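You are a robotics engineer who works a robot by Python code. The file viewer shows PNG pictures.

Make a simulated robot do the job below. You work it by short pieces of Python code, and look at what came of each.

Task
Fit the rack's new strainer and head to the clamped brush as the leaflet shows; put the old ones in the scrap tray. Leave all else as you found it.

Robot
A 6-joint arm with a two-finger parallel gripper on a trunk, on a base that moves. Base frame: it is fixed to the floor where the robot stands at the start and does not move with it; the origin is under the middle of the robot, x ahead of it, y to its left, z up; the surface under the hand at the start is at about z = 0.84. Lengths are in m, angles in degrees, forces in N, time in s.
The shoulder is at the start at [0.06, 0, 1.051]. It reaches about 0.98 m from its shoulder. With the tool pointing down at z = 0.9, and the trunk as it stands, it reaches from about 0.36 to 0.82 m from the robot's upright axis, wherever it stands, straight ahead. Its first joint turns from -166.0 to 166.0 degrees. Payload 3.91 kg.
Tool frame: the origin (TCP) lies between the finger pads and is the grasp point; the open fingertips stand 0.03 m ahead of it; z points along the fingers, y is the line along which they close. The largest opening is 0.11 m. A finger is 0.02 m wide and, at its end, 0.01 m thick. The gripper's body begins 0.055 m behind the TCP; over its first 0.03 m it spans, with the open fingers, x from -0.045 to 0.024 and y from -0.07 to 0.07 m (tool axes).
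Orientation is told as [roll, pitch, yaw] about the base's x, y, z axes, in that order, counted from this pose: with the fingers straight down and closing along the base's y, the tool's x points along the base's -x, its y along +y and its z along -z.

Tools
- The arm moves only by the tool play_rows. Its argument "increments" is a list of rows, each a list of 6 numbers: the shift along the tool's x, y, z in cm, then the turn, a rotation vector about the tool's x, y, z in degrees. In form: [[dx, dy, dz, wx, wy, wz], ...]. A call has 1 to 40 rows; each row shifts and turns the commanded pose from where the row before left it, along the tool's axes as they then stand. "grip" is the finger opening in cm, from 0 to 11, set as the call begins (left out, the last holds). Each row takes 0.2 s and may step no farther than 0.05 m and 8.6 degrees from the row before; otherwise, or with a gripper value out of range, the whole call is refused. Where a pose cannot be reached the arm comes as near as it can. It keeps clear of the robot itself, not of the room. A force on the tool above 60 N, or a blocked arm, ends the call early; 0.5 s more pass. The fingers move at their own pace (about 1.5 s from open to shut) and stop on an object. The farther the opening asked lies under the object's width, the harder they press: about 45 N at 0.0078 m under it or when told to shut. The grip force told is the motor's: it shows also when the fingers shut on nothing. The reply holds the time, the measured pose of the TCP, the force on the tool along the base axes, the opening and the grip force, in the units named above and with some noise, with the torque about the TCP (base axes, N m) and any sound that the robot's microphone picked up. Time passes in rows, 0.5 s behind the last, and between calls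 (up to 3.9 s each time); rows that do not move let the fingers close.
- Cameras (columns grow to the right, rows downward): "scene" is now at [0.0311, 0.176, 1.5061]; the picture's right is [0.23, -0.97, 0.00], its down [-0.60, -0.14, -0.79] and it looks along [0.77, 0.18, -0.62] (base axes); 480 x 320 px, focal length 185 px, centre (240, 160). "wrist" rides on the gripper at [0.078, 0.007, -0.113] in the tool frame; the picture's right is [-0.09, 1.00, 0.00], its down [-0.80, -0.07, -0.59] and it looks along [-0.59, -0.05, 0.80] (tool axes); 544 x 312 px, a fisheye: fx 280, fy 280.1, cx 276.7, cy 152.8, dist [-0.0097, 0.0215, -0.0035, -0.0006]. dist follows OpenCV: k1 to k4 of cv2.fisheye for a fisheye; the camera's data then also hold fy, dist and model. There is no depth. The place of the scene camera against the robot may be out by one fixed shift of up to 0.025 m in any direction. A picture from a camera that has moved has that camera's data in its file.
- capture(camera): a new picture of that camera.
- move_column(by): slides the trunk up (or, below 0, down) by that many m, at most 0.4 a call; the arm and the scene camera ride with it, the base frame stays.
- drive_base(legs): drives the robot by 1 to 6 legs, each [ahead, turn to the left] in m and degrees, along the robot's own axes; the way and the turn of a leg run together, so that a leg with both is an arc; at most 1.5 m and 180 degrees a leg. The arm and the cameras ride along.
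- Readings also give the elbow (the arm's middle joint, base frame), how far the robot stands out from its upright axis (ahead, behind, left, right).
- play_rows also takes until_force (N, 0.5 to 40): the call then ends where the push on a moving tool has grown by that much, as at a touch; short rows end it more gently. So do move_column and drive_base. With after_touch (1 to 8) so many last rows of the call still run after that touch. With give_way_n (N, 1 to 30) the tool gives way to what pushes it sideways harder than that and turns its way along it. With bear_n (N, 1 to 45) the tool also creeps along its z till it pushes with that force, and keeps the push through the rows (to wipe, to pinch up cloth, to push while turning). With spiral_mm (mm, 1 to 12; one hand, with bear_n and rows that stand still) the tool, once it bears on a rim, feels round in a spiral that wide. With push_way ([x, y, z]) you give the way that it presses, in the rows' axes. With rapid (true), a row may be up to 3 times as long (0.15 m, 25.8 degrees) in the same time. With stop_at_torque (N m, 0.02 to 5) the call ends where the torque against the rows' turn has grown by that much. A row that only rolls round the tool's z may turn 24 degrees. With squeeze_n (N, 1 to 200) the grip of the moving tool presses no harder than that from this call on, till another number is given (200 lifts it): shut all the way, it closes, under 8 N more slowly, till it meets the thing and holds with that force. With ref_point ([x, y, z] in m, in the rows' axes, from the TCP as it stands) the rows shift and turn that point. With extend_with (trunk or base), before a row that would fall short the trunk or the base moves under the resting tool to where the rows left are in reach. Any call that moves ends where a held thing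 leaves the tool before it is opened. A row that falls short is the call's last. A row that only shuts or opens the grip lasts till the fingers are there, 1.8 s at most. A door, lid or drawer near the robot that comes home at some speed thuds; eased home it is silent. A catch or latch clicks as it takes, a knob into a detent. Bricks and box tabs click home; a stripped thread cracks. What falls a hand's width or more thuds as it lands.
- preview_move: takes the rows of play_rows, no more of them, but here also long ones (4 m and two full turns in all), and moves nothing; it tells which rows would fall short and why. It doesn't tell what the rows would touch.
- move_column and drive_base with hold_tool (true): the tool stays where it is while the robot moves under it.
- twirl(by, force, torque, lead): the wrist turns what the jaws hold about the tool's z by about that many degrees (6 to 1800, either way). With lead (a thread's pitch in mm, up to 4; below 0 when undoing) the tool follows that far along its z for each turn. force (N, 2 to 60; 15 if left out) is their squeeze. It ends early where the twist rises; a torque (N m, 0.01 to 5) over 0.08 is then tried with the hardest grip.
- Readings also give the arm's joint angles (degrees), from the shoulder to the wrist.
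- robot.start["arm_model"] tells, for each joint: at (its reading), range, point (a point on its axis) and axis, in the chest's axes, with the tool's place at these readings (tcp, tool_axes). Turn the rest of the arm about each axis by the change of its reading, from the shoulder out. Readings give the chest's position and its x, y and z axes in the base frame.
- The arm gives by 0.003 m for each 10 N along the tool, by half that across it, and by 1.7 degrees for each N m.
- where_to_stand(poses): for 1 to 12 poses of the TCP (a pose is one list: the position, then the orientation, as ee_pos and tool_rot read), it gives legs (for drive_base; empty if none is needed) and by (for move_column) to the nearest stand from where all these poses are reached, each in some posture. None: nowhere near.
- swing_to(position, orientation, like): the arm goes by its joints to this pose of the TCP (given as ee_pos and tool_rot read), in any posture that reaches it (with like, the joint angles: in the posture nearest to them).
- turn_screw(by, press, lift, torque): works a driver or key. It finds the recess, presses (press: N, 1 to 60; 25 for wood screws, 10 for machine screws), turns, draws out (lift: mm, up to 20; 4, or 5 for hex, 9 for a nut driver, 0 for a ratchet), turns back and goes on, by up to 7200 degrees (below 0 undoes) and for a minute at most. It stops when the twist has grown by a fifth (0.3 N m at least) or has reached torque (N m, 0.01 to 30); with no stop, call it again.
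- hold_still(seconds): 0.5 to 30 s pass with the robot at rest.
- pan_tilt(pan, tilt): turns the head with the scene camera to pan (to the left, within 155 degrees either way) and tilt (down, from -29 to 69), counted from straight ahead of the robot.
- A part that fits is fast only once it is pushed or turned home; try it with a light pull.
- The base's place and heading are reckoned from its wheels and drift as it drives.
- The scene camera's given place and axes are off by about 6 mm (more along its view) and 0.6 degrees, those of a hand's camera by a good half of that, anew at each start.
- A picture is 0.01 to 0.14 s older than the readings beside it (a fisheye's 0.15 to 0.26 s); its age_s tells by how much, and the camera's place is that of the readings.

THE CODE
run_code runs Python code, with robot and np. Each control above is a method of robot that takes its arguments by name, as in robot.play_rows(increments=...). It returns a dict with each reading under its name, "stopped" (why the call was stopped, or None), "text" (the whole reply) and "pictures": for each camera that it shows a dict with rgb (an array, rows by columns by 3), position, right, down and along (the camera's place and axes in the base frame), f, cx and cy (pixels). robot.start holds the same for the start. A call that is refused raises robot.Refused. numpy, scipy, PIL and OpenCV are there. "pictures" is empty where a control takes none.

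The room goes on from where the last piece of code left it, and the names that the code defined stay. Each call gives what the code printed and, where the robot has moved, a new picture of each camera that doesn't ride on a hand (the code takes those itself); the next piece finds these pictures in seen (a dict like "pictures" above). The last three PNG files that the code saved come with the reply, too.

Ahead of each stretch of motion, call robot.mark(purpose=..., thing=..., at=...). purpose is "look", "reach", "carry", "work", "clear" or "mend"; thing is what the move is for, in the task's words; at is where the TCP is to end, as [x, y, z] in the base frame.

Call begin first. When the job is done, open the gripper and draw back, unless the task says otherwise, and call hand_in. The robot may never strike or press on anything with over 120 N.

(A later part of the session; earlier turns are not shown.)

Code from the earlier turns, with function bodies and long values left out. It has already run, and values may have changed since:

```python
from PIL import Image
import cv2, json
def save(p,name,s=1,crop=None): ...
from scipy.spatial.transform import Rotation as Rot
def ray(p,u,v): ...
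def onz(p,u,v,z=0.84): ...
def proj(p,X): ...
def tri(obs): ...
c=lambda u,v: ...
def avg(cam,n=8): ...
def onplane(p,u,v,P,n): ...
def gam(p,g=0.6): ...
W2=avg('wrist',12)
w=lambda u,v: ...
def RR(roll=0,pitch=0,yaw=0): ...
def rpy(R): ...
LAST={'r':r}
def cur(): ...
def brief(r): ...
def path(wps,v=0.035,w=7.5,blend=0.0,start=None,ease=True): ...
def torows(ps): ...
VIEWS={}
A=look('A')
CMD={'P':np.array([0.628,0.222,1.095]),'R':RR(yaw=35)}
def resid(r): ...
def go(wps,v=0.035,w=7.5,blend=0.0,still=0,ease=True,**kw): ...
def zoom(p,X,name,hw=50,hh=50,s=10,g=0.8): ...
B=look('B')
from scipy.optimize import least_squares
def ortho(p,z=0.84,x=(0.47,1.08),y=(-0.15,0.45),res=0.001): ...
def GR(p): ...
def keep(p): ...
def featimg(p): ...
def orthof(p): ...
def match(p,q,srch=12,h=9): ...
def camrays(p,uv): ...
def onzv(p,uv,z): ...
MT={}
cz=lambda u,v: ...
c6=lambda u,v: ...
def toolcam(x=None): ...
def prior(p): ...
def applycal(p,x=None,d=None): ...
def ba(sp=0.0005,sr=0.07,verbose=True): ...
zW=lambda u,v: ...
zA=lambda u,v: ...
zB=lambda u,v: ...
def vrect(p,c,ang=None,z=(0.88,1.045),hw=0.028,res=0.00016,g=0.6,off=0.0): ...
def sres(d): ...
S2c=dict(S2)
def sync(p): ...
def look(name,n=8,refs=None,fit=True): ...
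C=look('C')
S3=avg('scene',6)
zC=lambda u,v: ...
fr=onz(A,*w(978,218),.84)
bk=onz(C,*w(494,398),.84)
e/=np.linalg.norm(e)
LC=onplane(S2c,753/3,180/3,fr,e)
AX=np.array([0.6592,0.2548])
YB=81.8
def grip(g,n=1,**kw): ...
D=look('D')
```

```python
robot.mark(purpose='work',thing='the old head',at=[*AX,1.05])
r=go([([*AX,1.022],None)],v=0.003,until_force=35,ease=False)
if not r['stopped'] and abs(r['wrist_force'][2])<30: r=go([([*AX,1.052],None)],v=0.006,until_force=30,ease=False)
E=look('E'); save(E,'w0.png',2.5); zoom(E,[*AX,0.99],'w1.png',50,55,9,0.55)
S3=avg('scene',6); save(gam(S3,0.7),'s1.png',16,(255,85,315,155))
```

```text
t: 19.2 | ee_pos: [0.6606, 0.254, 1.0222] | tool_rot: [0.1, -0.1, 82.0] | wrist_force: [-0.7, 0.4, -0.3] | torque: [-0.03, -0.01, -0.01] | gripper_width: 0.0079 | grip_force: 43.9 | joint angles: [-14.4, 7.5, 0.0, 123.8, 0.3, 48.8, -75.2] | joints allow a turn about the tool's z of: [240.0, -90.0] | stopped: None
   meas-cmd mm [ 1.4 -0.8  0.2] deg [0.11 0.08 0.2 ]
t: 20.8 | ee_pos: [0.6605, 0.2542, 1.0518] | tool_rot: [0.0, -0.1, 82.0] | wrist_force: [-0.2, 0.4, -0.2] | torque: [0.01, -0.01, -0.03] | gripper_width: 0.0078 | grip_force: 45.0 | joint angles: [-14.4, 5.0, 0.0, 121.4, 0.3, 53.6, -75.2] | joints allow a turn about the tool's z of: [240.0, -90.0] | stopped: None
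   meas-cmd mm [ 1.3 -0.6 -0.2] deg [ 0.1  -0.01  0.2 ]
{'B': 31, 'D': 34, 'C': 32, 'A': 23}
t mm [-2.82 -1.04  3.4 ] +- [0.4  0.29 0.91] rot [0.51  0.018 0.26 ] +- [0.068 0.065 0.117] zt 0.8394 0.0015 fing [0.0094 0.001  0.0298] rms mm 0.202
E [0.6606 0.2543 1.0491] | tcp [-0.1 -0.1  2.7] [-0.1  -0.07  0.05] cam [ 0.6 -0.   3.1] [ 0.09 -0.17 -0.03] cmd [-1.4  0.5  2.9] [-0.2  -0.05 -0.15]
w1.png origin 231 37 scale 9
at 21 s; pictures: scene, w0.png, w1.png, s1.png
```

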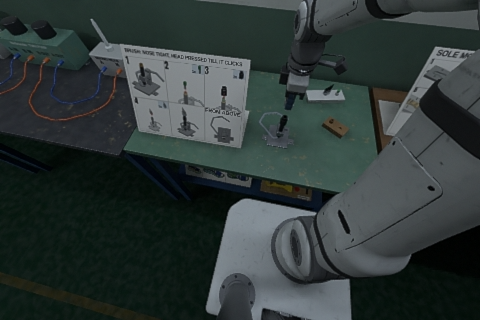

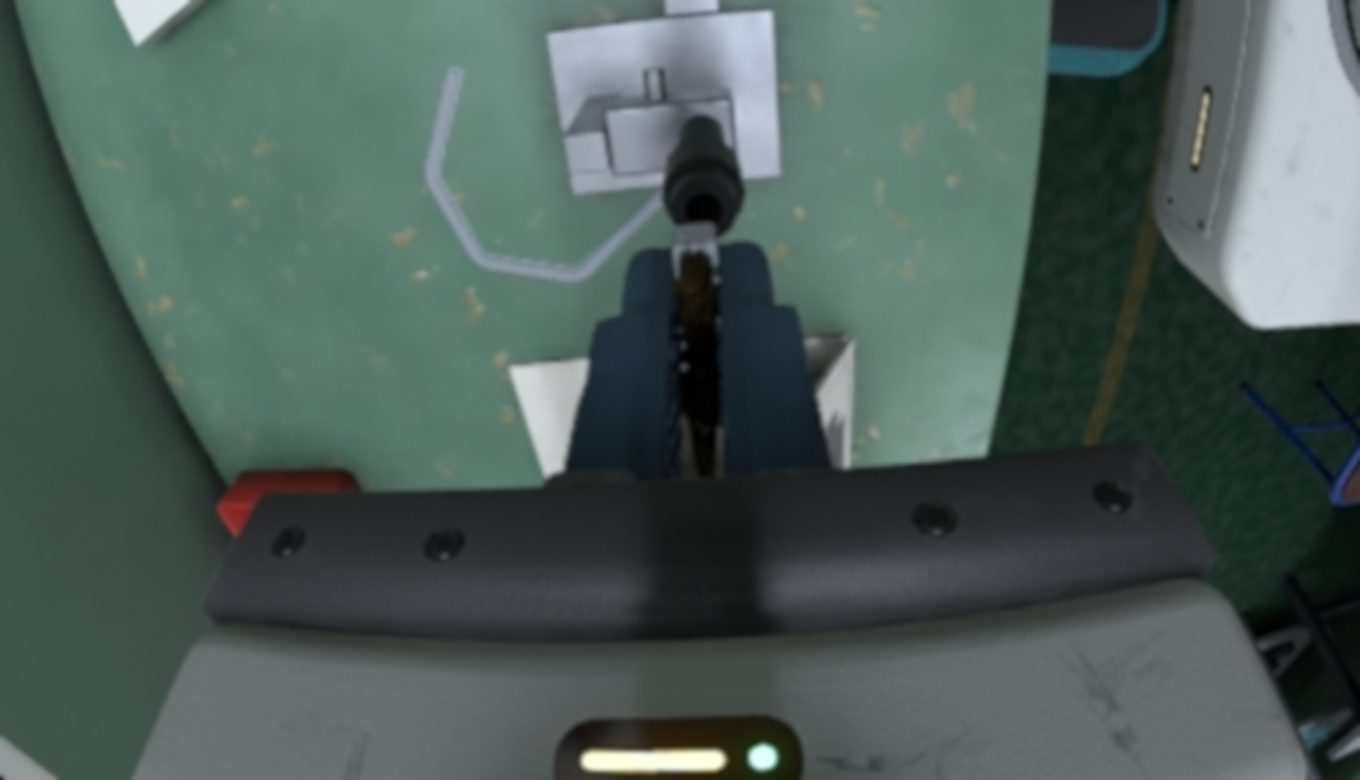

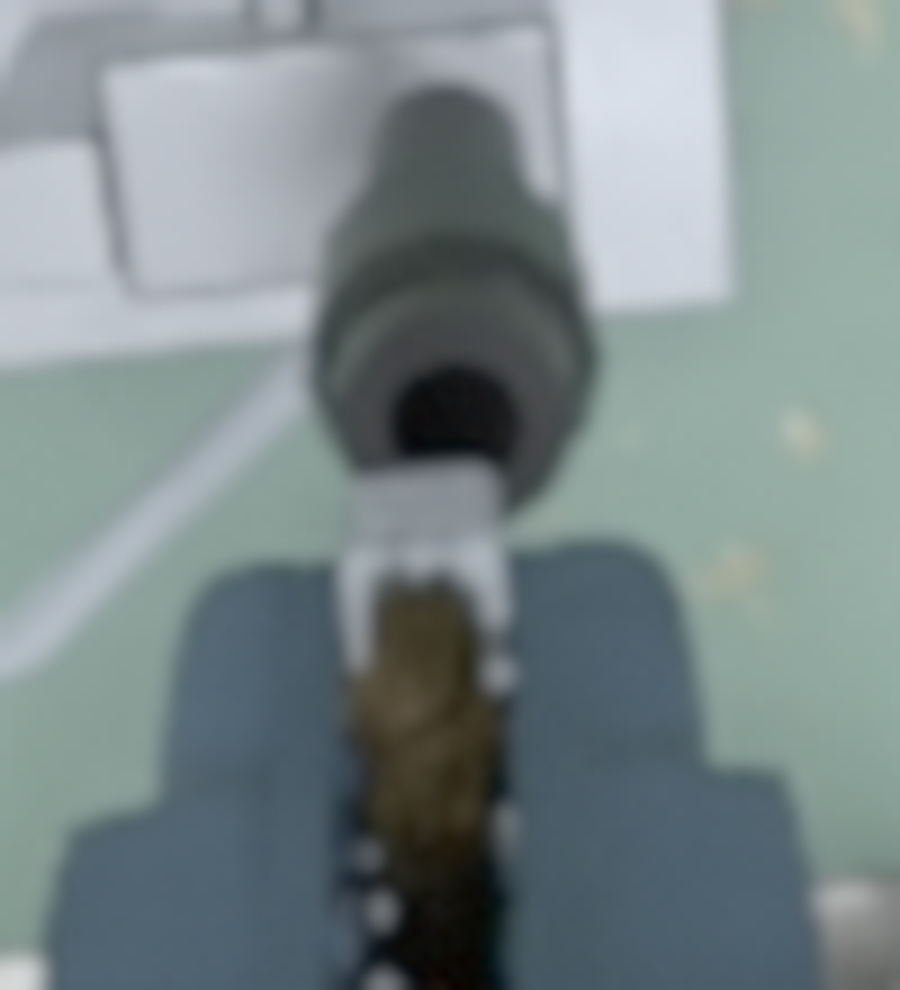

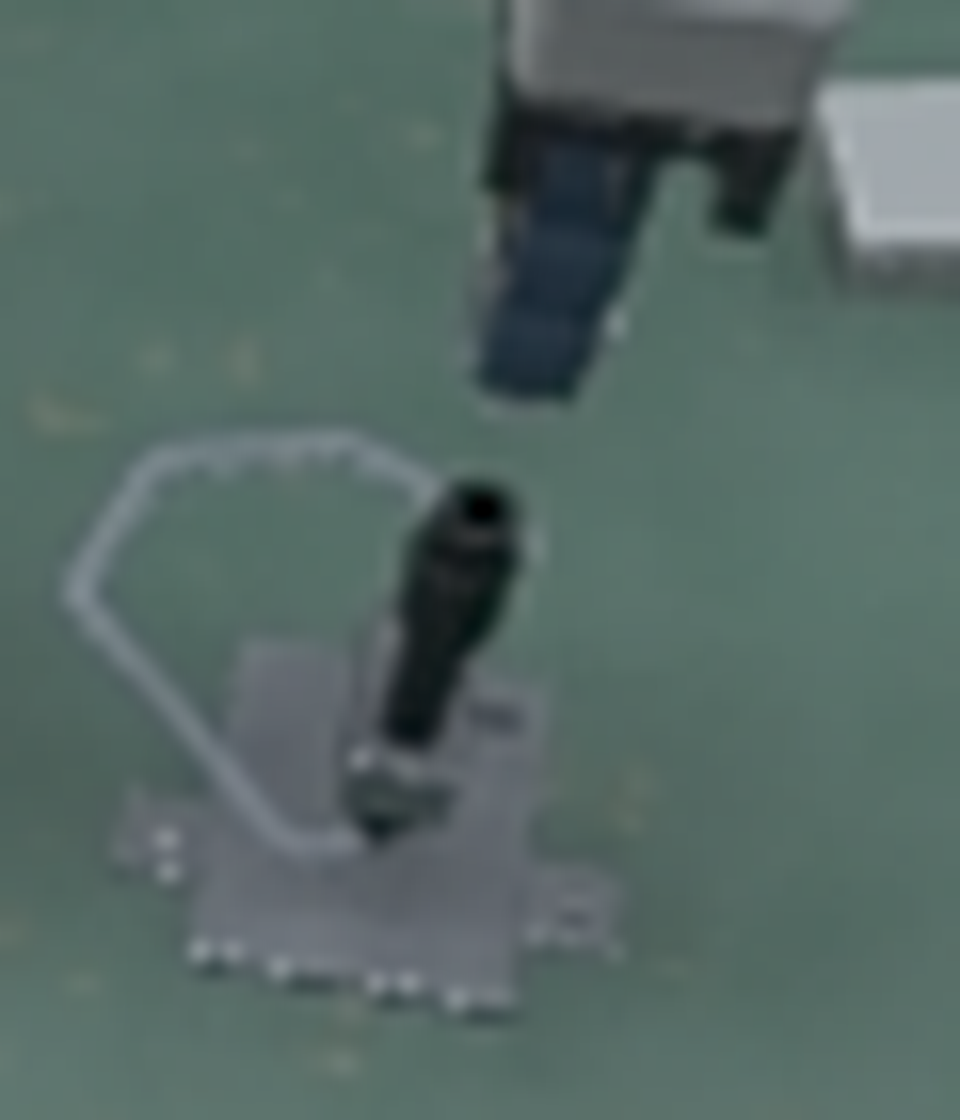

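```python
E2=avg('wrist',6); print('diff',np.abs(E2['rgbf']-E['rgbf']).max(), E2['age_s'])
AM=robot.start['arm_model']
def chest():
    r=LAST['r']; return np.array(r['chest position']),np.array(r['chest axes']).T
def fk(q):
    cp,cR=chest(); R=np.eye(3); t=np.zeros(3); pts=[]
    for i in range(7):
        p=np.array(AM['point'][i]); pts.append(R@p+t)
        Ri=Rot.from_rotvec(np.array(AM['axis'][i])*np.radians(q[i]-AM['at'][i])).as_matrix()
        t=t+R@(p-Ri@p); R=R@Ri
    return cp+cR@(R@np.array(AM['tcp'])+t), cR@R@np.array(AM['tool_axes']).T, np.array(pts)@cR.T+cp
def ik(P,R,q0):
    def f(q):
        p,r,_=fk(q); return np.r_[(p-P)*1000,np.degrees(Rot.from_matrix(r@R.T).as_rotvec())*5,(q-q0)*1e-3]
    s=least_squares(f,q0); return s.x,np.abs(s.fun[:6]).max()
print(fk(LAST['r']['joint angles'])[0],cur()[0])
ev=np.array([0.128,0.992,0]); LF=np.array([0.608,0.4008,0.84])
LEAF=np.array([LF+(LC-LF)*a+ev*b for a in np.linspace(0,1,32) for b in np.linspace(0,0.44,45)])
from scipy.spatial import cKDTree
KT=cKDTree(LEAF)
def box(x,y,z,n=7): return np.array([[a,b,c] for a in np.linspace(*x,n) for b in np.linspace(*y,2*n) for c in np.linspace(*z,n)])
HAND=np.vstack([box((-.045,.024),(-.075,.075),(-.085,-.055)),box((-.055,.03),(-.075,.075),(-.135,-.085)),box((.03,.11),(-.025,.035),(-.16,-.09)),box((-.01,.01),(-.03,.03),(-.055,.03))])
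def check(ps,every=1):
    q=np.array(LAST['r']['joint angles'],float)
    for i,(P,R) in enumerate(ps):
        q,e=ik(P,R,q); pts=fk(q)[2]
        seg=lambda a,b:np.linspace(a,b,25)
        da=min(KT.query(seg(pts[4],pts[5]))[0].min()-0.042,KT.query(seg(pts[5],pts[6]))[0].min()-0.048,KT.query(seg(pts[3],pts[4]))[0].min()-0.06)
        H=P+HAND@R.T; dh=KT.query(H)[0].min(); dw=-((H-[1.07,0.43,0])@[0.992,-0.128,0]).max()
        if i%every==0 or i==len(ps)-1: print(i,P.round(3),q.round(0),'err %.1f arm-leaf %.3f hand-leaf %.3f wall %.3f zmin %.3f'%(e,da,dh,dw,H[:,2].min()))
RT=RR(pitch=-33,yaw=62)
DROP=np.array([1.008,0.478,0.0])
zt=RT[:,2]; Pd=np.r_[DROP[:2],0.852]-0.052*zt; print(zt,Pd)
wps=[([0.68,0.25,1.062],None),([0.87,0.27,1.04],RR(pitch=-10,yaw=75)),(Pd+[-0.012,-0.025,0.07],RT)]
ps=path(wps,blend=1.0,start=(CMD['P'],CMD['R'])); check(ps+[(Pd,RT)])
print(robot.preview_move(increments=torows(ps+[(Pd,RT)]))['text'])
```

```text
diff 8.333333333333343 0.211
[0.6602 0.2546 1.0518] [0.6605 0.2542 1.0518]
[ 0.2557  0.4809 -0.8387] [0.9947 0.453  0.8956]
0 [0.659 0.255 1.052] [-15.   5.   0. 122.   0.  54. -75.] err 0.0 arm-leaf 0.129 hand-leaf 0.089 wall 0.309 zmin 1.022
1 [0.671 0.254 1.054] [-14.   6.   0. 120.   0.  54. -75.] err 0.0 arm-leaf 0.124 hand-leaf 0.089 wall 0.298 zmin 1.024
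2 [0.695 0.254 1.056] [-13.   9.  -0. 115.   1.  55. -76.] err 0.0 arm-leaf 0.117 hand-leaf 0.088 wall 0.273 zmin 1.026
3 [0.729 0.256 1.056] [-12.  13.  -0. 110.   3.  56. -77.] err 0.0 arm-leaf 0.110 hand-leaf 0.085 wall 0.239 zmin 1.025
4 [0.763 0.259 1.052] [-12.  18.  -0. 104.   5.  57. -77.] err 0.0 arm-leaf 0.106 hand-leaf 0.078 wall 0.205 zmin 1.022
5 [0.797 0.263 1.048] [-11.  22.  -0.  99.   7.  58. -77.] err 0.0 arm-leaf 0.109 hand-leaf 0.069 wall 0.171 zmin 1.017
6 [0.831 0.268 1.044] [-11.  26.  -0.  92.   9.  59. -77.] err 0.0 arm-leaf 0.117 hand-leaf 0.062 wall 0.138 zmin 1.013
7 [0.861 0.277 1.038] [-11.  31.  -0.  87.  11.  60. -77.] err 0.0 arm-leaf 0.125 hand-leaf 0.067 wall 0.109 zmin 1.006
8 [0.885 0.296 1.028] [-12.  34.  -0.  83.  15.  59. -76.] err 0.0 arm-leaf 0.127 hand-leaf 0.076 wall 0.087 zmin 0.996
9 [0.905 0.32  1.016] [-13.  37.  -0.  81.  19.  56. -75.] err 0.0 arm-leaf 0.125 hand-leaf 0.087 wall 0.071 zmin 0.985
10 [0.924 0.346 1.004] [-14.  40.  -0.  78.  23.  54. -75.] err 0.0 arm-leaf 0.124 hand-leaf 0.095 wall 0.056 zmin 0.972
11 [0.943 0.373 0.992] [-15.  43.   0.  76.  27.  51. -74.] err 0.0 arm-leaf 0.124 hand-leaf 0.101 wall 0.042 zmin 0.960
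12 [0.962 0.399 0.979] [-17.  46.   0.  73.  32.  48. -74.] err 0.0 arm-leaf 0.109 hand-leaf 0.108 wall 0.028 zmin 0.948
13 [0.976 0.419 0.97 ] [-18.  48.   0.  70.  35.  46. -74.] err 0.0 arm-leaf 0.097 hand-leaf 0.119 wall 0.018 zmin 0.939
14 [0.983 0.428 0.966] [-18.  49.   0.  69.  37.  46. -74.] err 0.0 arm-leaf 0.091 hand-leaf 0.125 wall 0.013 zmin 0.935
15 [0.995 0.453 0.896] [-20.  57.   0.  66.  39.  41. -76.] err 0.0 arm-leaf 0.049 hand-leaf 0.165 wall 0.005 zmin 0.865
every row is in reach
at 21 s; pictures: scene
```

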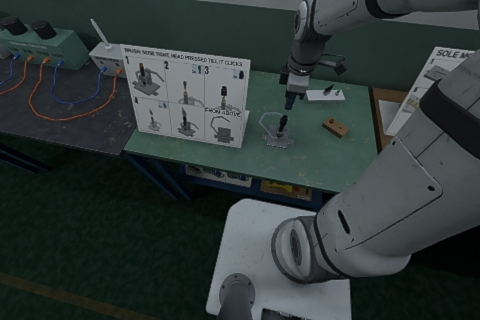

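```python
for yaw,pit in [(45,-35),(45,-42),(38,-40),(52,-40)]:
    RT=RR(pitch=pit,yaw=yaw); DROP=np.array([1.0,0.478]); zt=RT[:,2]; Pd=np.r_[DROP,0.852]-0.052*zt
    print(yaw,pit); check([(Pd,RT)])
# wall position from the back edge of the bench / dado line
for uv in [(63,305),(200,392),(280,450)]: print(onz(A,*w(*uv),.839))
for uv in [(20,0),(100,230),(215,470)]: print(onz(B,*w(*uv),.839))
```

```text
45 -35
0 [0.979 0.457 0.895] [-22.  52.  -0.  78.  42.  25. -65.] err 0.0 arm-leaf 0.024 hand-leaf 0.137 wall 0.031 zmin 0.864
45 -42
0 [0.975 0.453 0.891] [-21.  51.  -0.  83.  69.  22. -92.] err 0.0 arm-leaf 0.021 hand-leaf 0.138 wall 0.039 zmin 0.862
38 -40
0 [0.974 0.457 0.892] [-23.  50.   0.  84.  61.  16. -77.] err 0.0 arm-leaf 0.008 hand-leaf 0.125 wall 0.046 zmin 0.862
52 -40
0 [0.979 0.452 0.892] [-20.  53.   0.  79.  59.  28. -87.] err 0.0 arm-leaf 0.035 hand-leaf 0.146 wall 0.029 zmin 0.862
[ 0.9875 -0.1707  0.839 ]
[ 1.0019 -0.0194  0.839 ]
[1.023  0.0604 0.839 ]
[1.027  0.0518 0.839 ]
[1.046  0.2142 0.839 ]
[1.0813 0.4216 0.839 ]
at 21 s; pictures: none, as the robot has not moved
```

```python
_ch=chest
def chest():
    a,b=_ch(); return a+[0,0,0.11],b
for yaw,pit in [(45,-35),(45,-42),(50,-42),(50,-47)]:
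    RT=RR(pitch=pit,yaw=yaw); DROP=np.array([0.998,0.476]); zt=RT[:,2]; Pd=np.r_[DROP,0.856]-0.052*zt
    print(yaw,pit); check([(Pd,RT)])
check([(np.r_[AX,0.97],RR(yaw=82)),(np.r_[AX,1.06],RR(yaw=82)),(np.array([0.91,-0.015,0.9]),RR(yaw=0)),(np.array([0.91,0.03,0.89]),RR(yaw=-85))])
chest=_ch
```

```text
45 -35
0 [0.977 0.455 0.899] [ -22.   62.    0.   77. -121.  -20.   98.] err 0.0 arm-leaf 0.041 hand-leaf 0.134 wall 0.033 zmin 0.868
45 -42
0 [0.973 0.451 0.895] [-21.  61.   0.  81. -89. -20.  65.] err 0.0 arm-leaf 0.034 hand-leaf 0.135 wall 0.041 zmin 0.866
50 -42
0 [0.976 0.449 0.895] [-20.  62.  -0.  79. -97. -24.  68.] err 0.0 arm-leaf 0.044 hand-leaf 0.141 wall 0.035 zmin 0.866
50 -47
0 [0.974 0.447 0.891] [-19.  63.   0.  81. -81. -27.  52.] err 0.0 arm-leaf 0.044 hand-leaf 0.140 wall 0.040 zmin 0.864
0 [0.659 0.255 0.97 ] [-15.  27.  -0. 130.   0.  23. -75.] err 0.0 arm-leaf 0.106 hand-leaf 0.084 wall 0.309 zmin 0.940
1 [0.659 0.255 1.06 ] [-15.  15.   0. 128.   0.  37. -75.] err 0.0 arm-leaf 0.133 hand-leaf 0.092 wall 0.309 zmin 1.030
2 [ 0.91  -0.015  0.9  ] [ 12.  62.   0.  69.   0.  50. -19.] err 0.0 arm-leaf 0.311 hand-leaf 0.354 wall 0.038 zmin 0.870
3 [0.91 0.03 0.89] [ 8. 61.  0. 72.  0. 47. 70.] err 0.0 arm-leaf 0.283 hand-leaf 0.279 wall 0.022 zmin 0.860
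at 21 s; pictures: none, as the robot has not moved
```

```python
RT=RR(pitch=-42,yaw=52); zt=RT[:,2]; Pd=np.array([1.002,0.482,0.861])-0.052*zt
wps=[([0.68,0.25,1.064],None),([0.85,0.265,1.04],RR(pitch=-17,yaw=68)),(Pd+[-0.01,-0.015,0.055],RT)]
ps=path(wps,blend=1.0,start=(CMD['P'],CMD['R'])); check(ps+[(Pd,RT)],2)
robot.mark(purpose='carry',thing='the old head',at=list(Pd))
r=go(wps,blend=1.0)
F=look('F',fit=False); save(F,'w0.png',2.5)
S3=avg('scene',4); save(gam(S3,0.7),'s1.png',6,(190,0,400,160))
```

```text
0 [0.659 0.255 1.052] [-15.   5.   0. 122.   0.  54. -75.] err 0.0 arm-leaf 0.129 hand-leaf 0.089 wall 0.309 zmin 1.022
2 [0.695 0.253 1.057] [-13.   9.   0. 116.   2.  55. -76.] err 0.0 arm-leaf 0.119 hand-leaf 0.090 wall 0.273 zmin 1.027
4 [0.762 0.257 1.052] [-10.  17.   0. 106.   9.  55. -78.] err 0.0 arm-leaf 0.114 hand-leaf 0.082 wall 0.204 zmin 1.021
6 [0.828 0.268 1.041] [ -9.  25.  -0.  96.  17.  54. -78.] err 0.0 arm-leaf 0.123 hand-leaf 0.062 wall 0.139 zmin 1.009
8 [0.876 0.305 1.021] [-10.  31.   0.  91.  26.  49. -77.] err 0.0 arm-leaf 0.114 hand-leaf 0.067 wall 0.099 zmin 0.989
10 [0.914 0.357 0.995] [-14.  36.   0.  89.  37.  42. -79.] err 0.0 arm-leaf 0.100 hand-leaf 0.073 wall 0.073 zmin 0.964
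12 [0.95  0.41  0.969] [-17.  42.   0.  85.  49.  35. -82.] err 0.0 arm-leaf 0.082 hand-leaf 0.090 wall 0.050 zmin 0.939
14 [0.971 0.44  0.955] [-19.  46.   0.  82.  58.  31. -86.] err 0.0 arm-leaf 0.062 hand-leaf 0.110 wall 0.037 zmin 0.926
15 [0.981 0.455 0.9  ] [-20.  52.   0.  79.  63.  28. -91.] err 0.0 arm-leaf 0.036 hand-leaf 0.144 wall 0.029 zmin 0.871
t: 24.0 | ee_pos: [0.9714, 0.4401, 0.9536] | tool_rot: [-0.3, -41.8, 52.0] | wrist_force: [0.6, 0.1, 0.1] | torque: [0.0, 0.02, 0.02] | gripper_width: 0.0078 | grip_force: 44.9 | joint angles: [-19.1, 45.8, 0.0, 81.8, 57.0, 30.7, -85.2] | joints allow a turn about the tool's z of: [260.0, -80.0] | stopped: None
   meas-cmd mm [ 0.8  0.5 -1. ] deg [-0.3  -0.05 -0.2 ]
at 24 s; pictures: scene, w0.png, s1.png
```

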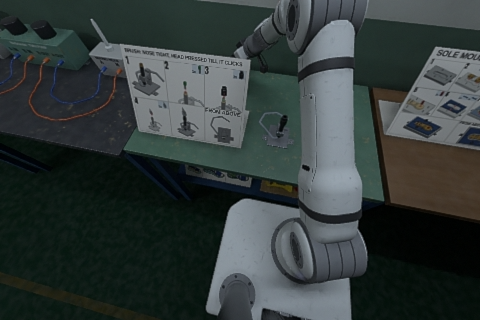

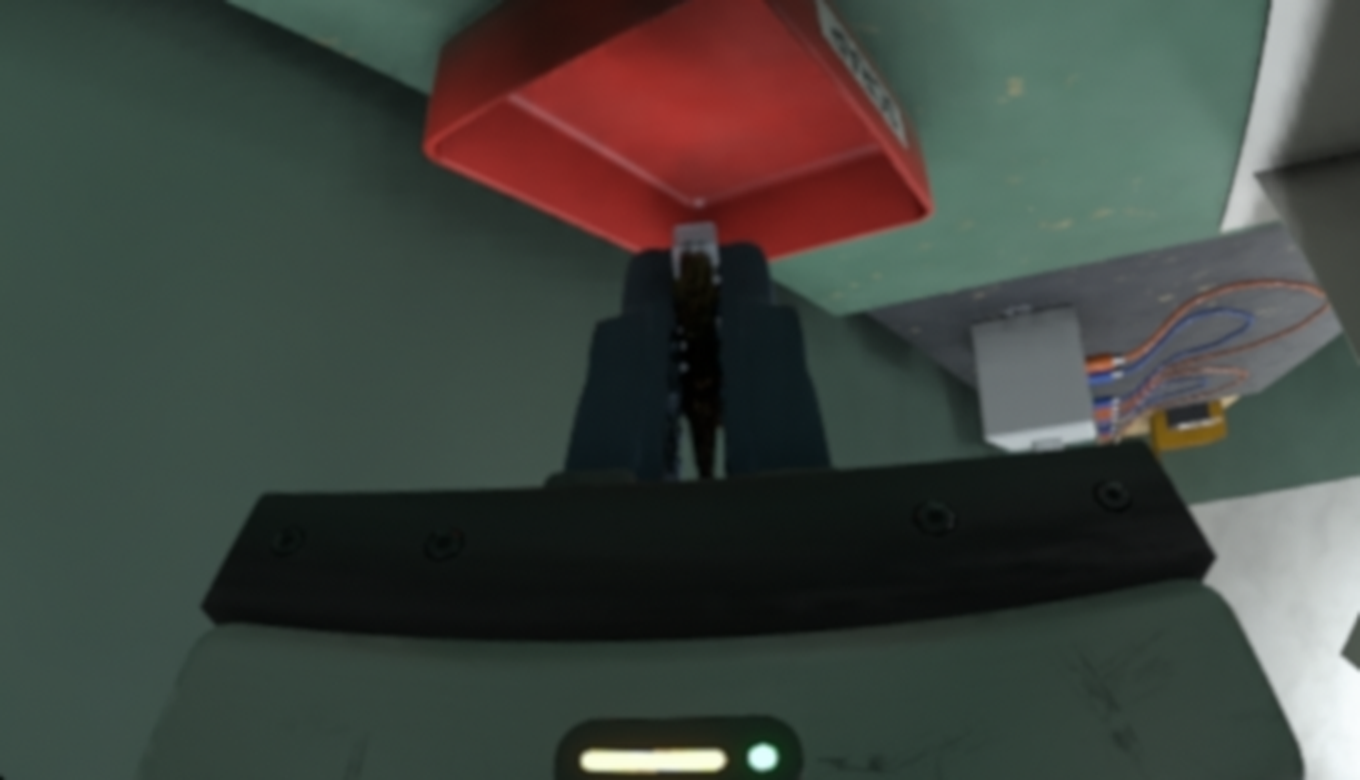

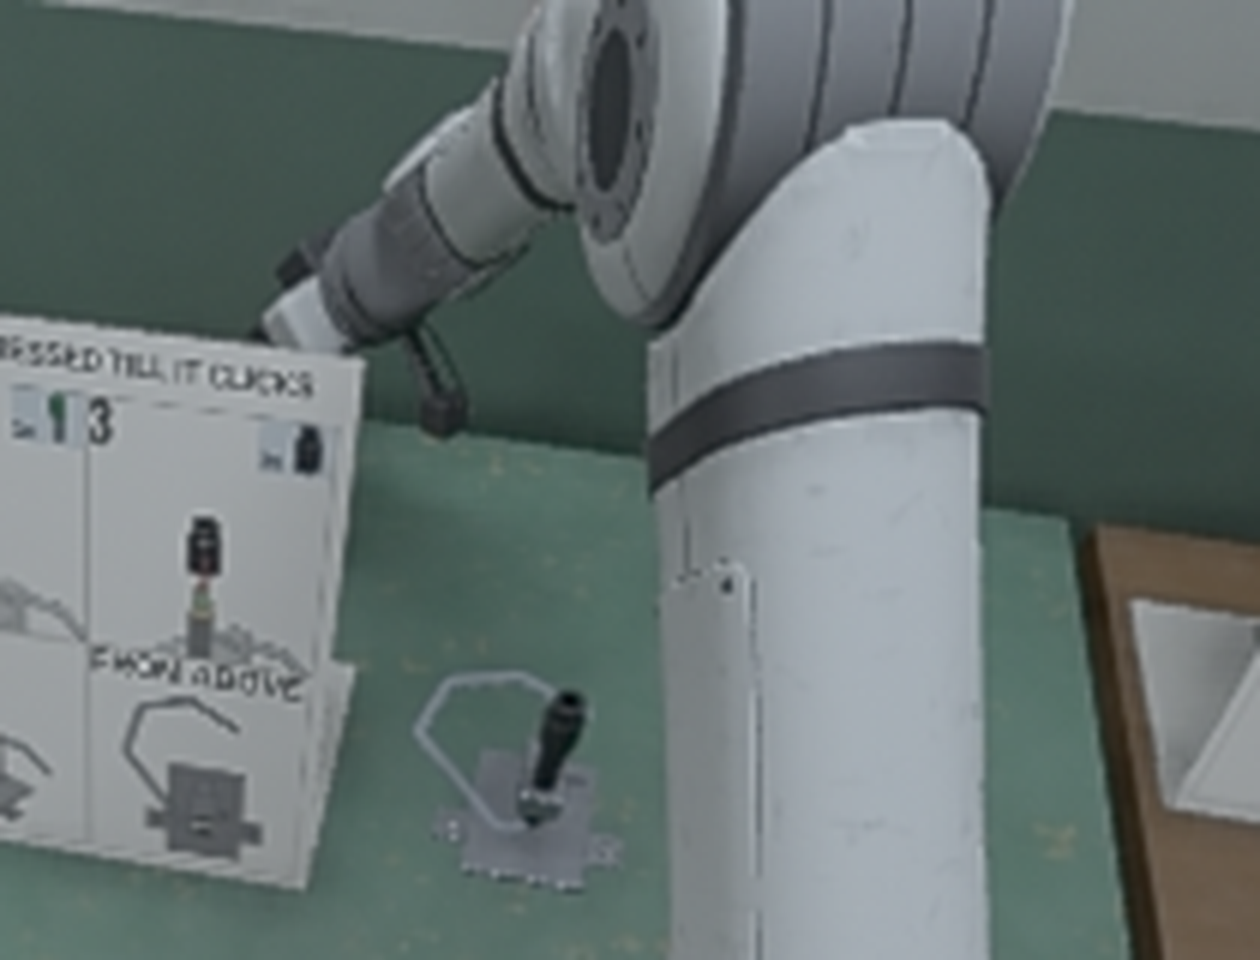

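```python
print('far right',tri([(F,*w(424,153)),(B,*w(211,494))]))
print('near left',tri([(F,*w(933,213)),(W2,*w(1286,424))]))
for z in (0.875,0.88):
    print(z,[onz(F,*w(*uv),z) for uv in [(424,153),(933,213),(690,0),(765,0)]])
print('floor corner',onz(F,*w(699,203),.842))
Image.fromarray(F['rgb'][0:80,310:390]).resize((800,800),Image.LANCZOS).rotate(-122).save('w1.png')
```

```text
far right (array([1.0698, 0.4247, 0.8665]), [np.float64(0.00126777907009592), np.float64(0.0012677790700961478)])
near left (array([0.9669, 0.569 , 0.88  ]), [np.float64(0.0008429847358572014), np.float64(0.0008429847358574096)])
0.875 [array([1.0587, 0.4201, 0.875 ]), array([0.9717, 0.5815, 0.875 ]), array([0.9623, 0.4333, 0.875 ]), array([0.9503, 0.4448, 0.875 ])]
0.88 [array([1.0509, 0.4166, 0.88  ]), array([0.9678, 0.5707, 0.88  ]), array([0.9589, 0.4292, 0.88  ]), array([0.9475, 0.4402, 0.88  ])]
floor corner [1.0732 0.5625 0.842 ]
at 24 s; pictures: w1.png
```

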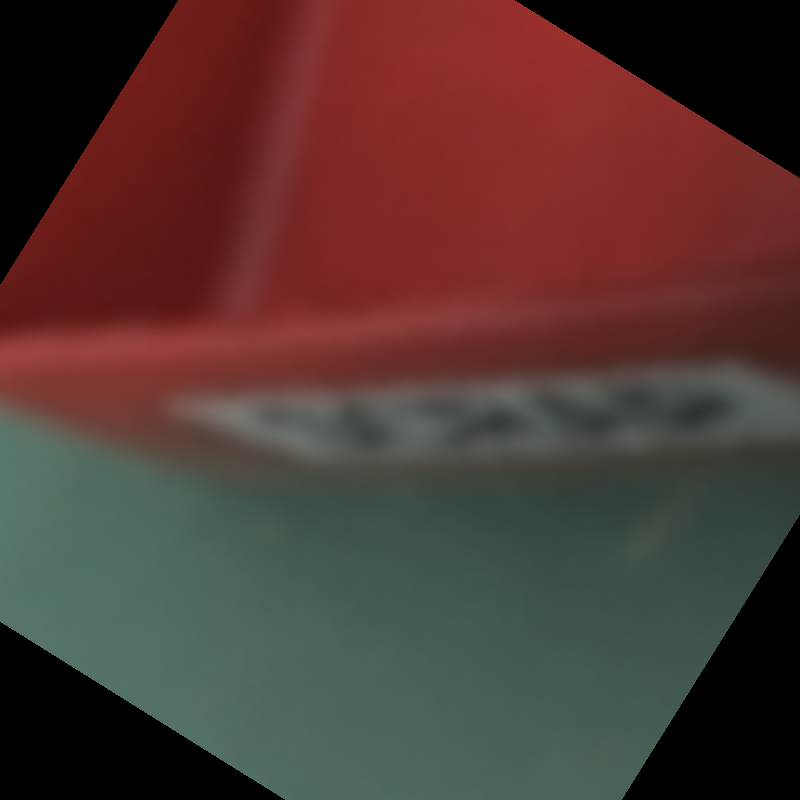

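```python
Pup=CMD['P'].copy(); Pd=np.array([0.984,0.459,0.890]); check([(Pd,RT)])
r=go([(Pd+[0,0,0.014],None)],v=0.015)
r=go([(Pd,None)],v=0.004,until_force=3,ease=False)
robot.mark(purpose='clear',thing='the old head',at=list(Pup))
r=grip(2.0,n=2)
r=go([(Pup,None)],v=0.02)
G=look('G',fit=False); save(G,'w0.png',2.5)
```

```text
0 [0.984 0.459 0.89 ] [-20.  53.  -0.  78.  63.  28. -92.] err 0.0 arm-leaf 0.032 hand-leaf 0.151 wall 0.026 zmin 0.861
t: 25.7 | ee_pos: [0.9858, 0.4594, 0.9031] | tool_rot: [0.3, -42.3, 51.7] | wrist_force: [0.2, 0.8, -0.6] | torque: [-0.01, -0.02, -0.01] | gripper_width: 0.0078 | grip_force: 44.8 | joint angles: [-20.3, 52.1, 0.0, 78.2, 61.8, 28.8, -89.4] | joints allow a turn about the tool's z of: [260.0, -80.0] | stopped: None
   meas-cmd mm [ 1.8  0.4 -0.9] deg [ 0.37 -0.01 -0.1 ]
t: 26.9 | ee_pos: [0.9851, 0.4592, 0.8909] | tool_rot: [0.3, -42.3, 51.7] | wrist_force: [-0.7, -0.4, 0.0] | torque: [0.03, 0.0, -0.03] | gripper_width: 0.0078 | grip_force: 44.9 | joint angles: [-20.3, 53.4, 0.0, 78.0, 63.5, 28.3, -91.3] | joints allow a turn about the tool's z of: [260.0, -80.0] | stopped: None
   meas-cmd mm [1.1 0.2 0.9] deg [ 0.37 -0.01 -0.1 ]
t: 27.9 | ee_pos: [0.9852, 0.4592, 0.8905] | tool_rot: [0.2, -42.2, 51.8] | wrist_force: [0.2, -0.2, -0.3] | mean force: [0.07, 0.08, 0.02] | torque: [-0.03, -0.01, -0.01] | gripper_width: 0.0197 | grip_force: 0.1 | joint angles: [-20.3, 53.5, 0.0, 77.9, 63.5, 28.3, -91.3] | joints allow a turn about the tool's z of: [260.0, -80.0] | stopped: None
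   meas-cmd mm [1.2 0.2 0.5] deg [ 0.25 -0.01 -0.07]
t: 29.4 | ee_pos: [0.9713, 0.4396, 0.9551] | tool_rot: [0.2, -42.2, 51.8] | wrist_force: [0.0, 0.2, 0.4] | torque: [-0.01, -0.06, 0.0] | gripper_width: 0.0197 | grip_force: 0.1 | joint angles: [-19.0, 45.7, 0.0, 81.9, 57.7, 31.1, -85.7] | joints allow a turn about the tool's z of: [260.0, -80.0] | stopped: None
   meas-cmd mm [0.7 0.  0.5] deg [ 0.25 -0.01 -0.07]
at 29 s; pictures: scene, w0.png
```

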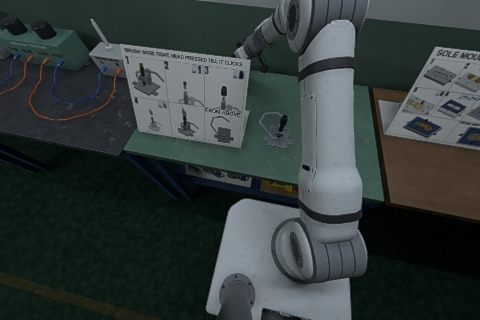

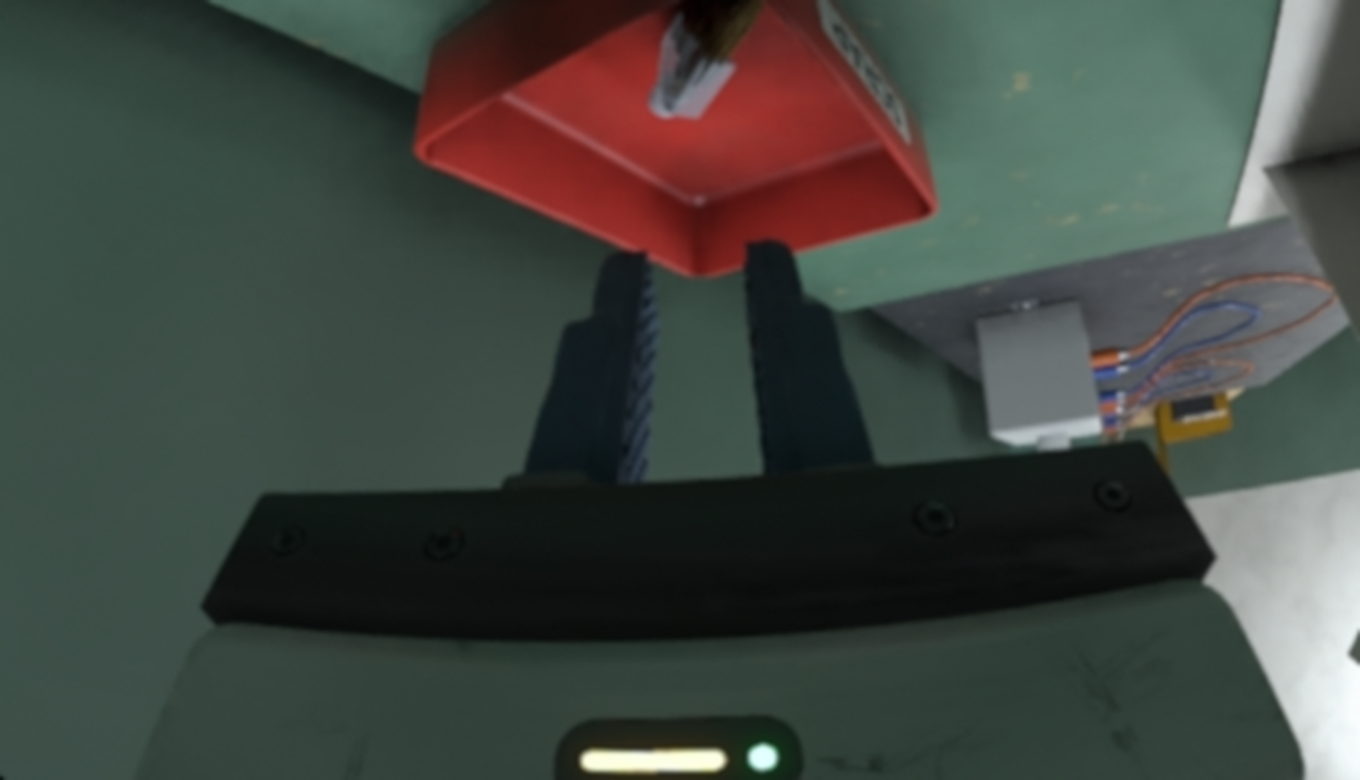

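```python
save(gam(G,0.55),'w1.png',14,(230,0,330,60))
print(G['position'])
for z in (0.847,0.855,0.865,0.876): print(z,[onz(G,*w(*uv),z)[:2] for uv in [(698,118),(735,65),(655,105),(678,14),(725,55),(720,0)]])
print(G['age_s'], robot.capture(camera='wrist')['text'])
```

```text
[0.8869 0.342  0.9853]
0.847 [array([1.0221, 0.5055]), array([0.9929, 0.4905]), array([1.0265, 0.4883]), array([0.9884, 0.4594]), array([0.9917, 0.4842]), array([0.976 , 0.4633])]
0.855 [array([1.0143, 0.4961]), array([0.9867, 0.4819]), array([1.0184, 0.4799]), array([0.9825, 0.4526]), array([0.9857, 0.476 ]), array([0.9708, 0.4563])]
0.865 [array([1.0045, 0.4842]), array([0.9791, 0.4712]), array([1.0083, 0.4693]), array([0.9751, 0.4441]), array([0.9781, 0.4657]), array([0.9644, 0.4475])]
0.876 [array([0.9938, 0.4712]), array([0.9706, 0.4593]), array([0.9972, 0.4577]), array([0.9671, 0.4348]), array([0.9697, 0.4544]), array([0.9573, 0.4379])]
0.223 taken
at 29 s; pictures: w1.png
```

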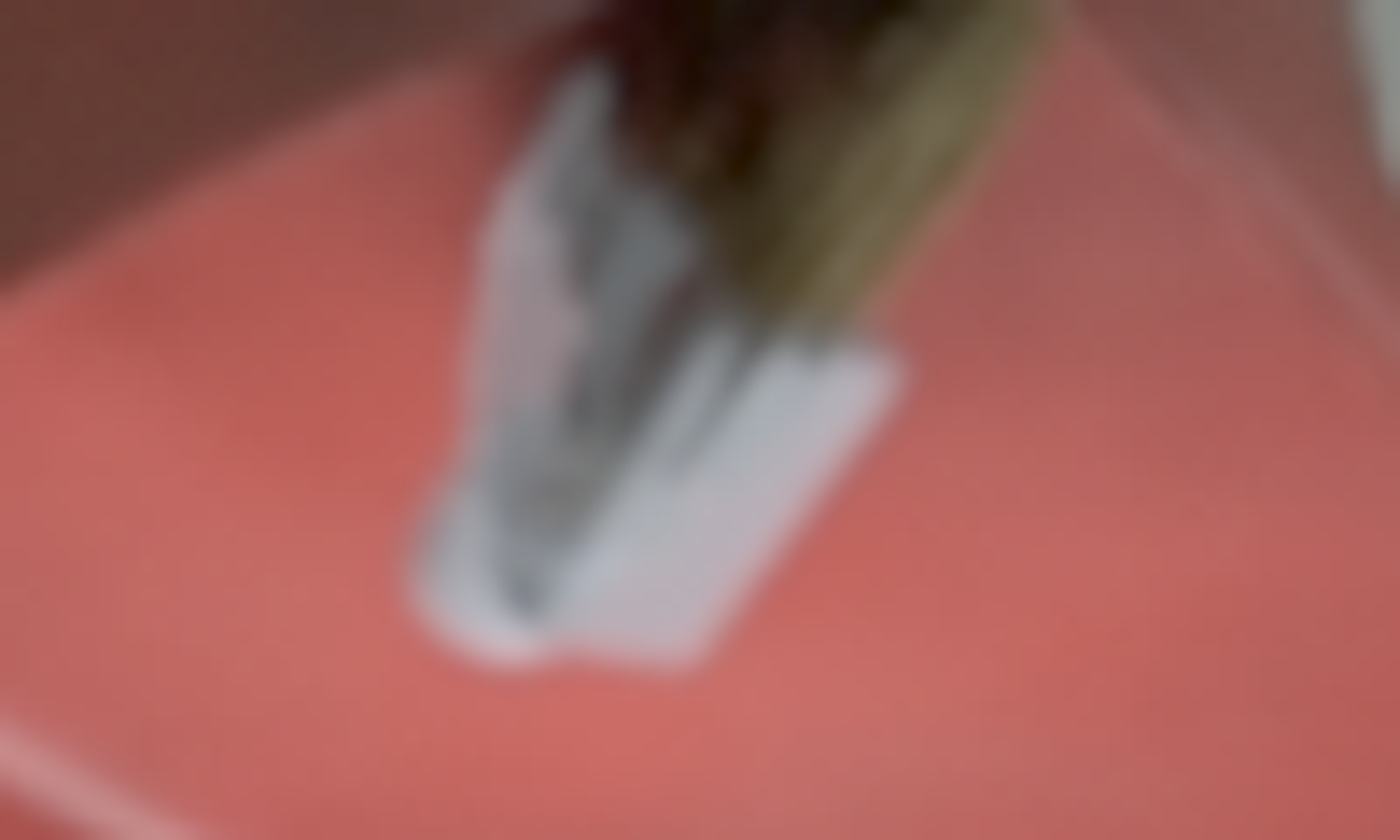

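```python
robot.mark(purpose='reach',thing="the brush's nose",at=[*AX,0.975])
wps=[([0.86,0.27,1.04],RR(pitch=-17,yaw=40)),([0.70,0.25,1.05],RR(yaw=3)),([0.648,0.256,1.022],RR(yaw=-8))]
ps=path(wps,blend=1.0,start=(CMD['P'],CMD['R'])); check(ps,2)
r=go(wps,blend=1.0,grip=4.0,still=2)
H=look('H'); save(H,'w0.png',2.5); zoom(H,[*AX,0.95],'w1.png',45,50,10,0.5)
```

```text
0 [0.971 0.44  0.955] [-19.  46.   0.  82.  58.  31. -86.] err 0.0 arm-leaf 0.062 hand-leaf 0.110 wall 0.037 zmin 0.926
2 [0.952 0.412 0.969] [-18.  42.   0.  86.  49.  32. -78.] err 0.0 arm-leaf 0.076 hand-leaf 0.088 wall 0.050 zmin 0.939
4 [0.919 0.361 0.994] [-15.  35.   0.  91.  34.  35. -64.] err 0.0 arm-leaf 0.090 hand-leaf 0.062 wall 0.073 zmin 0.963
6 [0.886 0.31  1.02 ] [-12.  29.   0.  94.  22.  41. -52.] err 0.0 arm-leaf 0.099 hand-leaf 0.068 wall 0.097 zmin 0.988
8 [0.845 0.274 1.038] [-11.  24.   0.  98.  13.  46. -41.] err 0.0 arm-leaf 0.108 hand-leaf 0.066 wall 0.129 zmin 1.006
10 [0.792 0.262 1.044] [-12.  19.   0. 105.   6.  48. -24.] err 0.0 arm-leaf 0.102 hand-leaf 0.052 wall 0.180 zmin 1.012
12 [0.736 0.255 1.047] [-13.  13.   0. 111.   2.  52.  -7.] err 0.0 arm-leaf 0.104 hand-leaf 0.047 wall 0.238 zmin 1.016
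14 [0.68  0.253 1.036] [-14.   9.   0. 120.   0.  52.   8.] err 0.0 arm-leaf 0.113 hand-leaf 0.059 wall 0.302 zmin 1.006
16 [0.648 0.256 1.022] [-15.   6.   0. 126.   0.  48.  16.] err 0.0 arm-leaf 0.124 hand-leaf 0.068 wall 0.340 zmin 0.992
t: 33.2 | ee_pos: [0.6502, 0.2574, 1.0225] | tool_rot: [-0.1, 0.1, -7.9] | wrist_force: [0.2, 1.1, 0.5] | mean force: [0.09, 0.0, -0.34] | torque: [0.0, 0.01, -0.02] | gripper_width: 0.0395 | grip_force: 0.0 | joint angles: [-15.3, 6.0, 0.0, 125.5, -0.1, 48.5, 15.9] | joints allow a turn about the tool's z of: [150.0, -180.0] | stopped: None
   meas-cmd mm [2.2 1.4 0.5] deg [-0.09  0.11  0.1 ]
{'D': 1, 'C': 1, 'A': 7}
t mm [-2.77 -1.16  3.41] +- [0.38 0.25 0.89] rot [0.469 0.002 0.243] +- [0.054 0.057 0.112] zt 0.8394 0.0013 fing [0.0094 0.001  0.0298] rms mm 0.202
H [0.6488 0.258  1.0227] | tcp [ 1.4 -0.6 -0.2] [-0.07  0.1   0.15] cam [-1.6  0.4  0.2] [-0.   -0.02 -0.01] cmd [-0.8 -2.  -0.7] [ 0.01 -0.01  0.05]
w1.png origin 233 48 scale 10
at 33 s; pictures: scene, w0.png, w1.png
```

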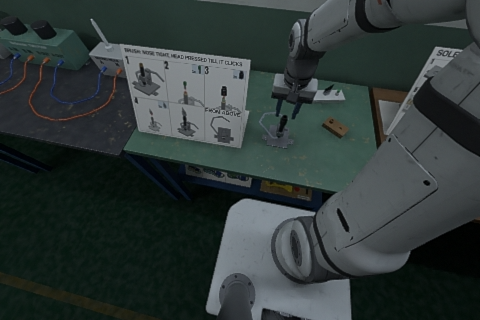

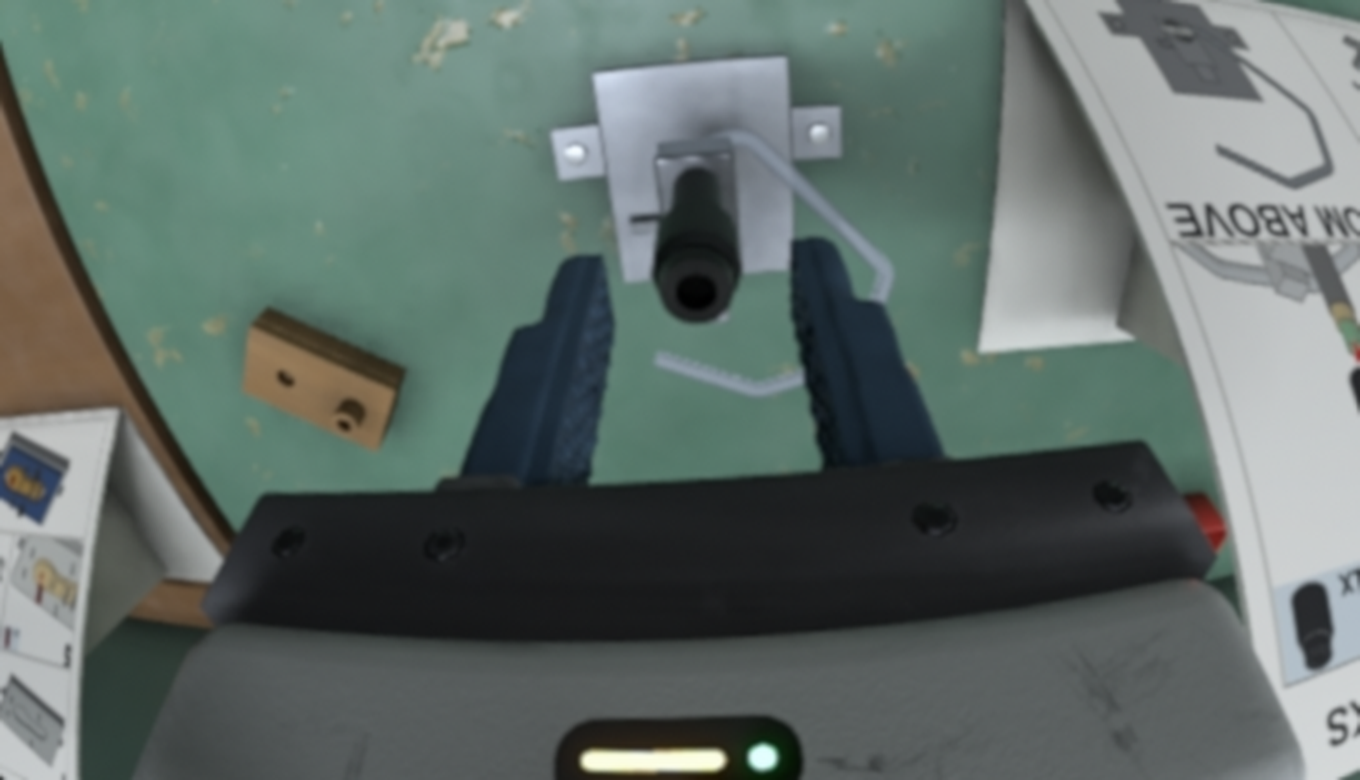

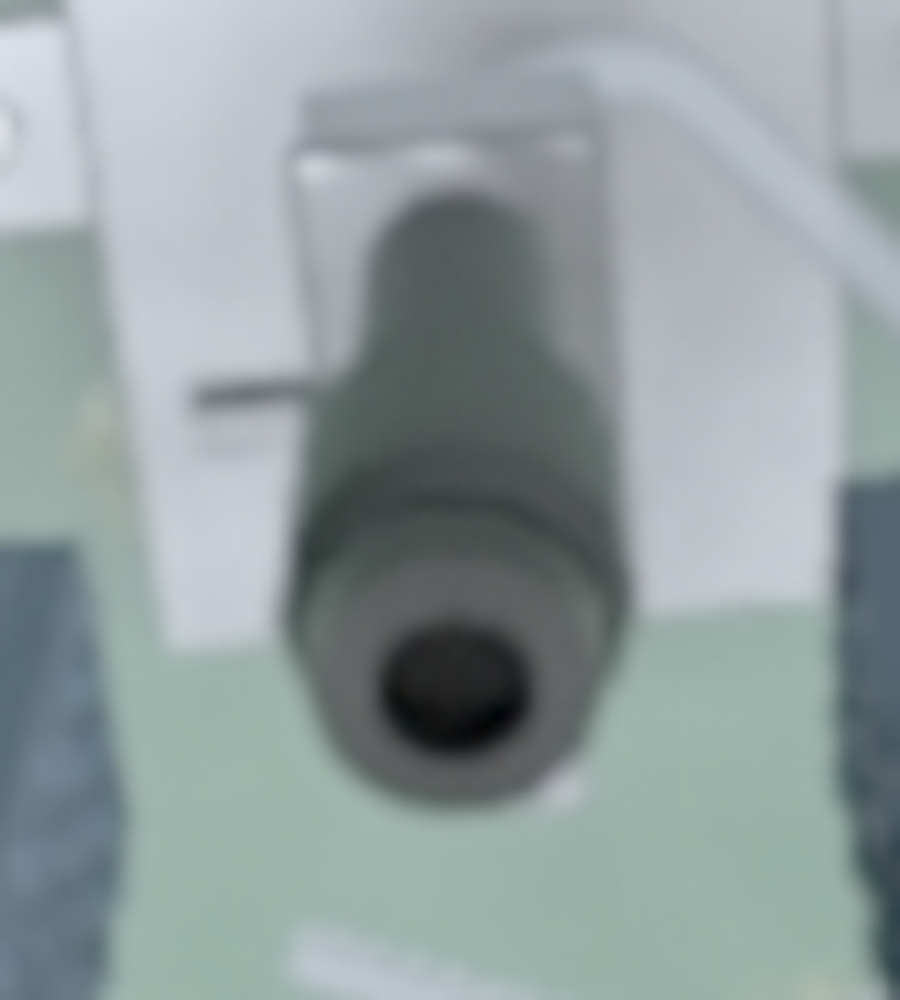

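```python
up=(LC-LF); Lh=np.linalg.norm(up); up/=Lh
def leafrect(p,b=(0.0,0.2),a=(0,0.31),res=0.0003):
    Bb,Aa=np.meshgrid(np.arange(b[1],b[0],-res),np.arange(a[1],a[0],-res))
    uv=proj(p,LF+Aa.reshape(-1,1)*up+Bb.reshape(-1,1)*ev).reshape(*Aa.shape,2).astype(np.float32)-.5
    return np.clip(cv2.remap(p['rgbf'].astype(np.float32),uv[...,0],uv[...,1],cv2.INTER_LANCZOS4),0,255).astype(np.uint8)
Image.fromarray(np.hstack([leafrect(H),leafrect(H,(0.02,0.12),(0,0.1034),0.0001)[:1034]])).save('o.png')
zH=lambda u,v:(233+u/10,48+v/10); zE=lambda u,v:(231+u/9,37+v/9)
print('hole',tri([(H,*zH(455,687)),(E,*zE(456,421))]))
print('peg',tri([(W2,*c6(606,213)),(A,80+466/12,722/12),(H,*w(344,424))]),'whole',tri([(W2,*c6(457,115)),(A,80+362/12,364/12),(H,*w(286,378))]))
def overlay(p,X,name,circles=(),lines=(),hw=45,hh=50,s=10,g=0.5,ret=False):
    u,v=proj(p,X)[0]; x0=int(np.clip(u-hw,0,p['rgb'].shape[1]-2*hw)); y0=int(np.clip(v-hh,0,p['rgb'].shape[0]-2*hh))
    im=np.array(Image.fromarray(gam(p,g)['rgb']).crop((x0,y0,x0+2*hw,y0+2*hh)).resize((2*hw*s,2*hh*s),Image.LANCZOS))
    cols=[(255,255,0),(255,0,0),(0,255,255),(255,0,255),(0,255,0),(255,128,0)]
    t=np.linspace(0,2*np.pi,48,endpoint=False)
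    for i,(cc,rad) in enumerate(circles):
        for a in (proj(p,np.array(cc)+rad*np.c_[np.cos(t),np.sin(t),0*t])-[x0,y0])*s: cv2.circle(im,(int(a[0]),int(a[1])),1,cols[i%6],-1)
    for a,b in lines:
        for c_ in (proj(p,np.linspace(a,b,25))-[x0,y0])*s: cv2.circle(im,(int(c_[0]),int(c_[1])),1,(255,60,60),-1)
    print(name,'origin',x0,y0,'scale',s)
    if ret: return im
    Image.fromarray(im).save(name)
cs=[([*AX,0.976],.0085),([*AX,0.976],.0047),([*AX,0.962],.0115),([*AX,0.934],.0115),([*AX,0.897],.008)]
Image.fromarray(np.hstack([overlay(p,[*AX,0.95],'',cs,hw=32,ret=True,s=9) for p in (H,E,W2)])).save('w1.png')
```

```text
hole (array([0.6593, 0.2544, 0.9764]), [np.float64(0.00028094315306335623), np.float64(0.000280943153063292)])
peg (array([0.7467, 0.0421, 0.8735]), [np.float64(0.00013435147508219537), np.float64(0.0005077451882773391), np.float64(0.00040233048196752465)]) whole (array([0.7183, 0.0098, 0.8594]), [np.float64(0.00021320864040079147), np.float64(0.00034647745794641086), np.float64(0.00014651463724387124)])
 origin 246 48 scale 9
 origin 249 21 scale 9
 origin 380 4 scale 9
at 33 s; pictures: o.png, w1.png
```

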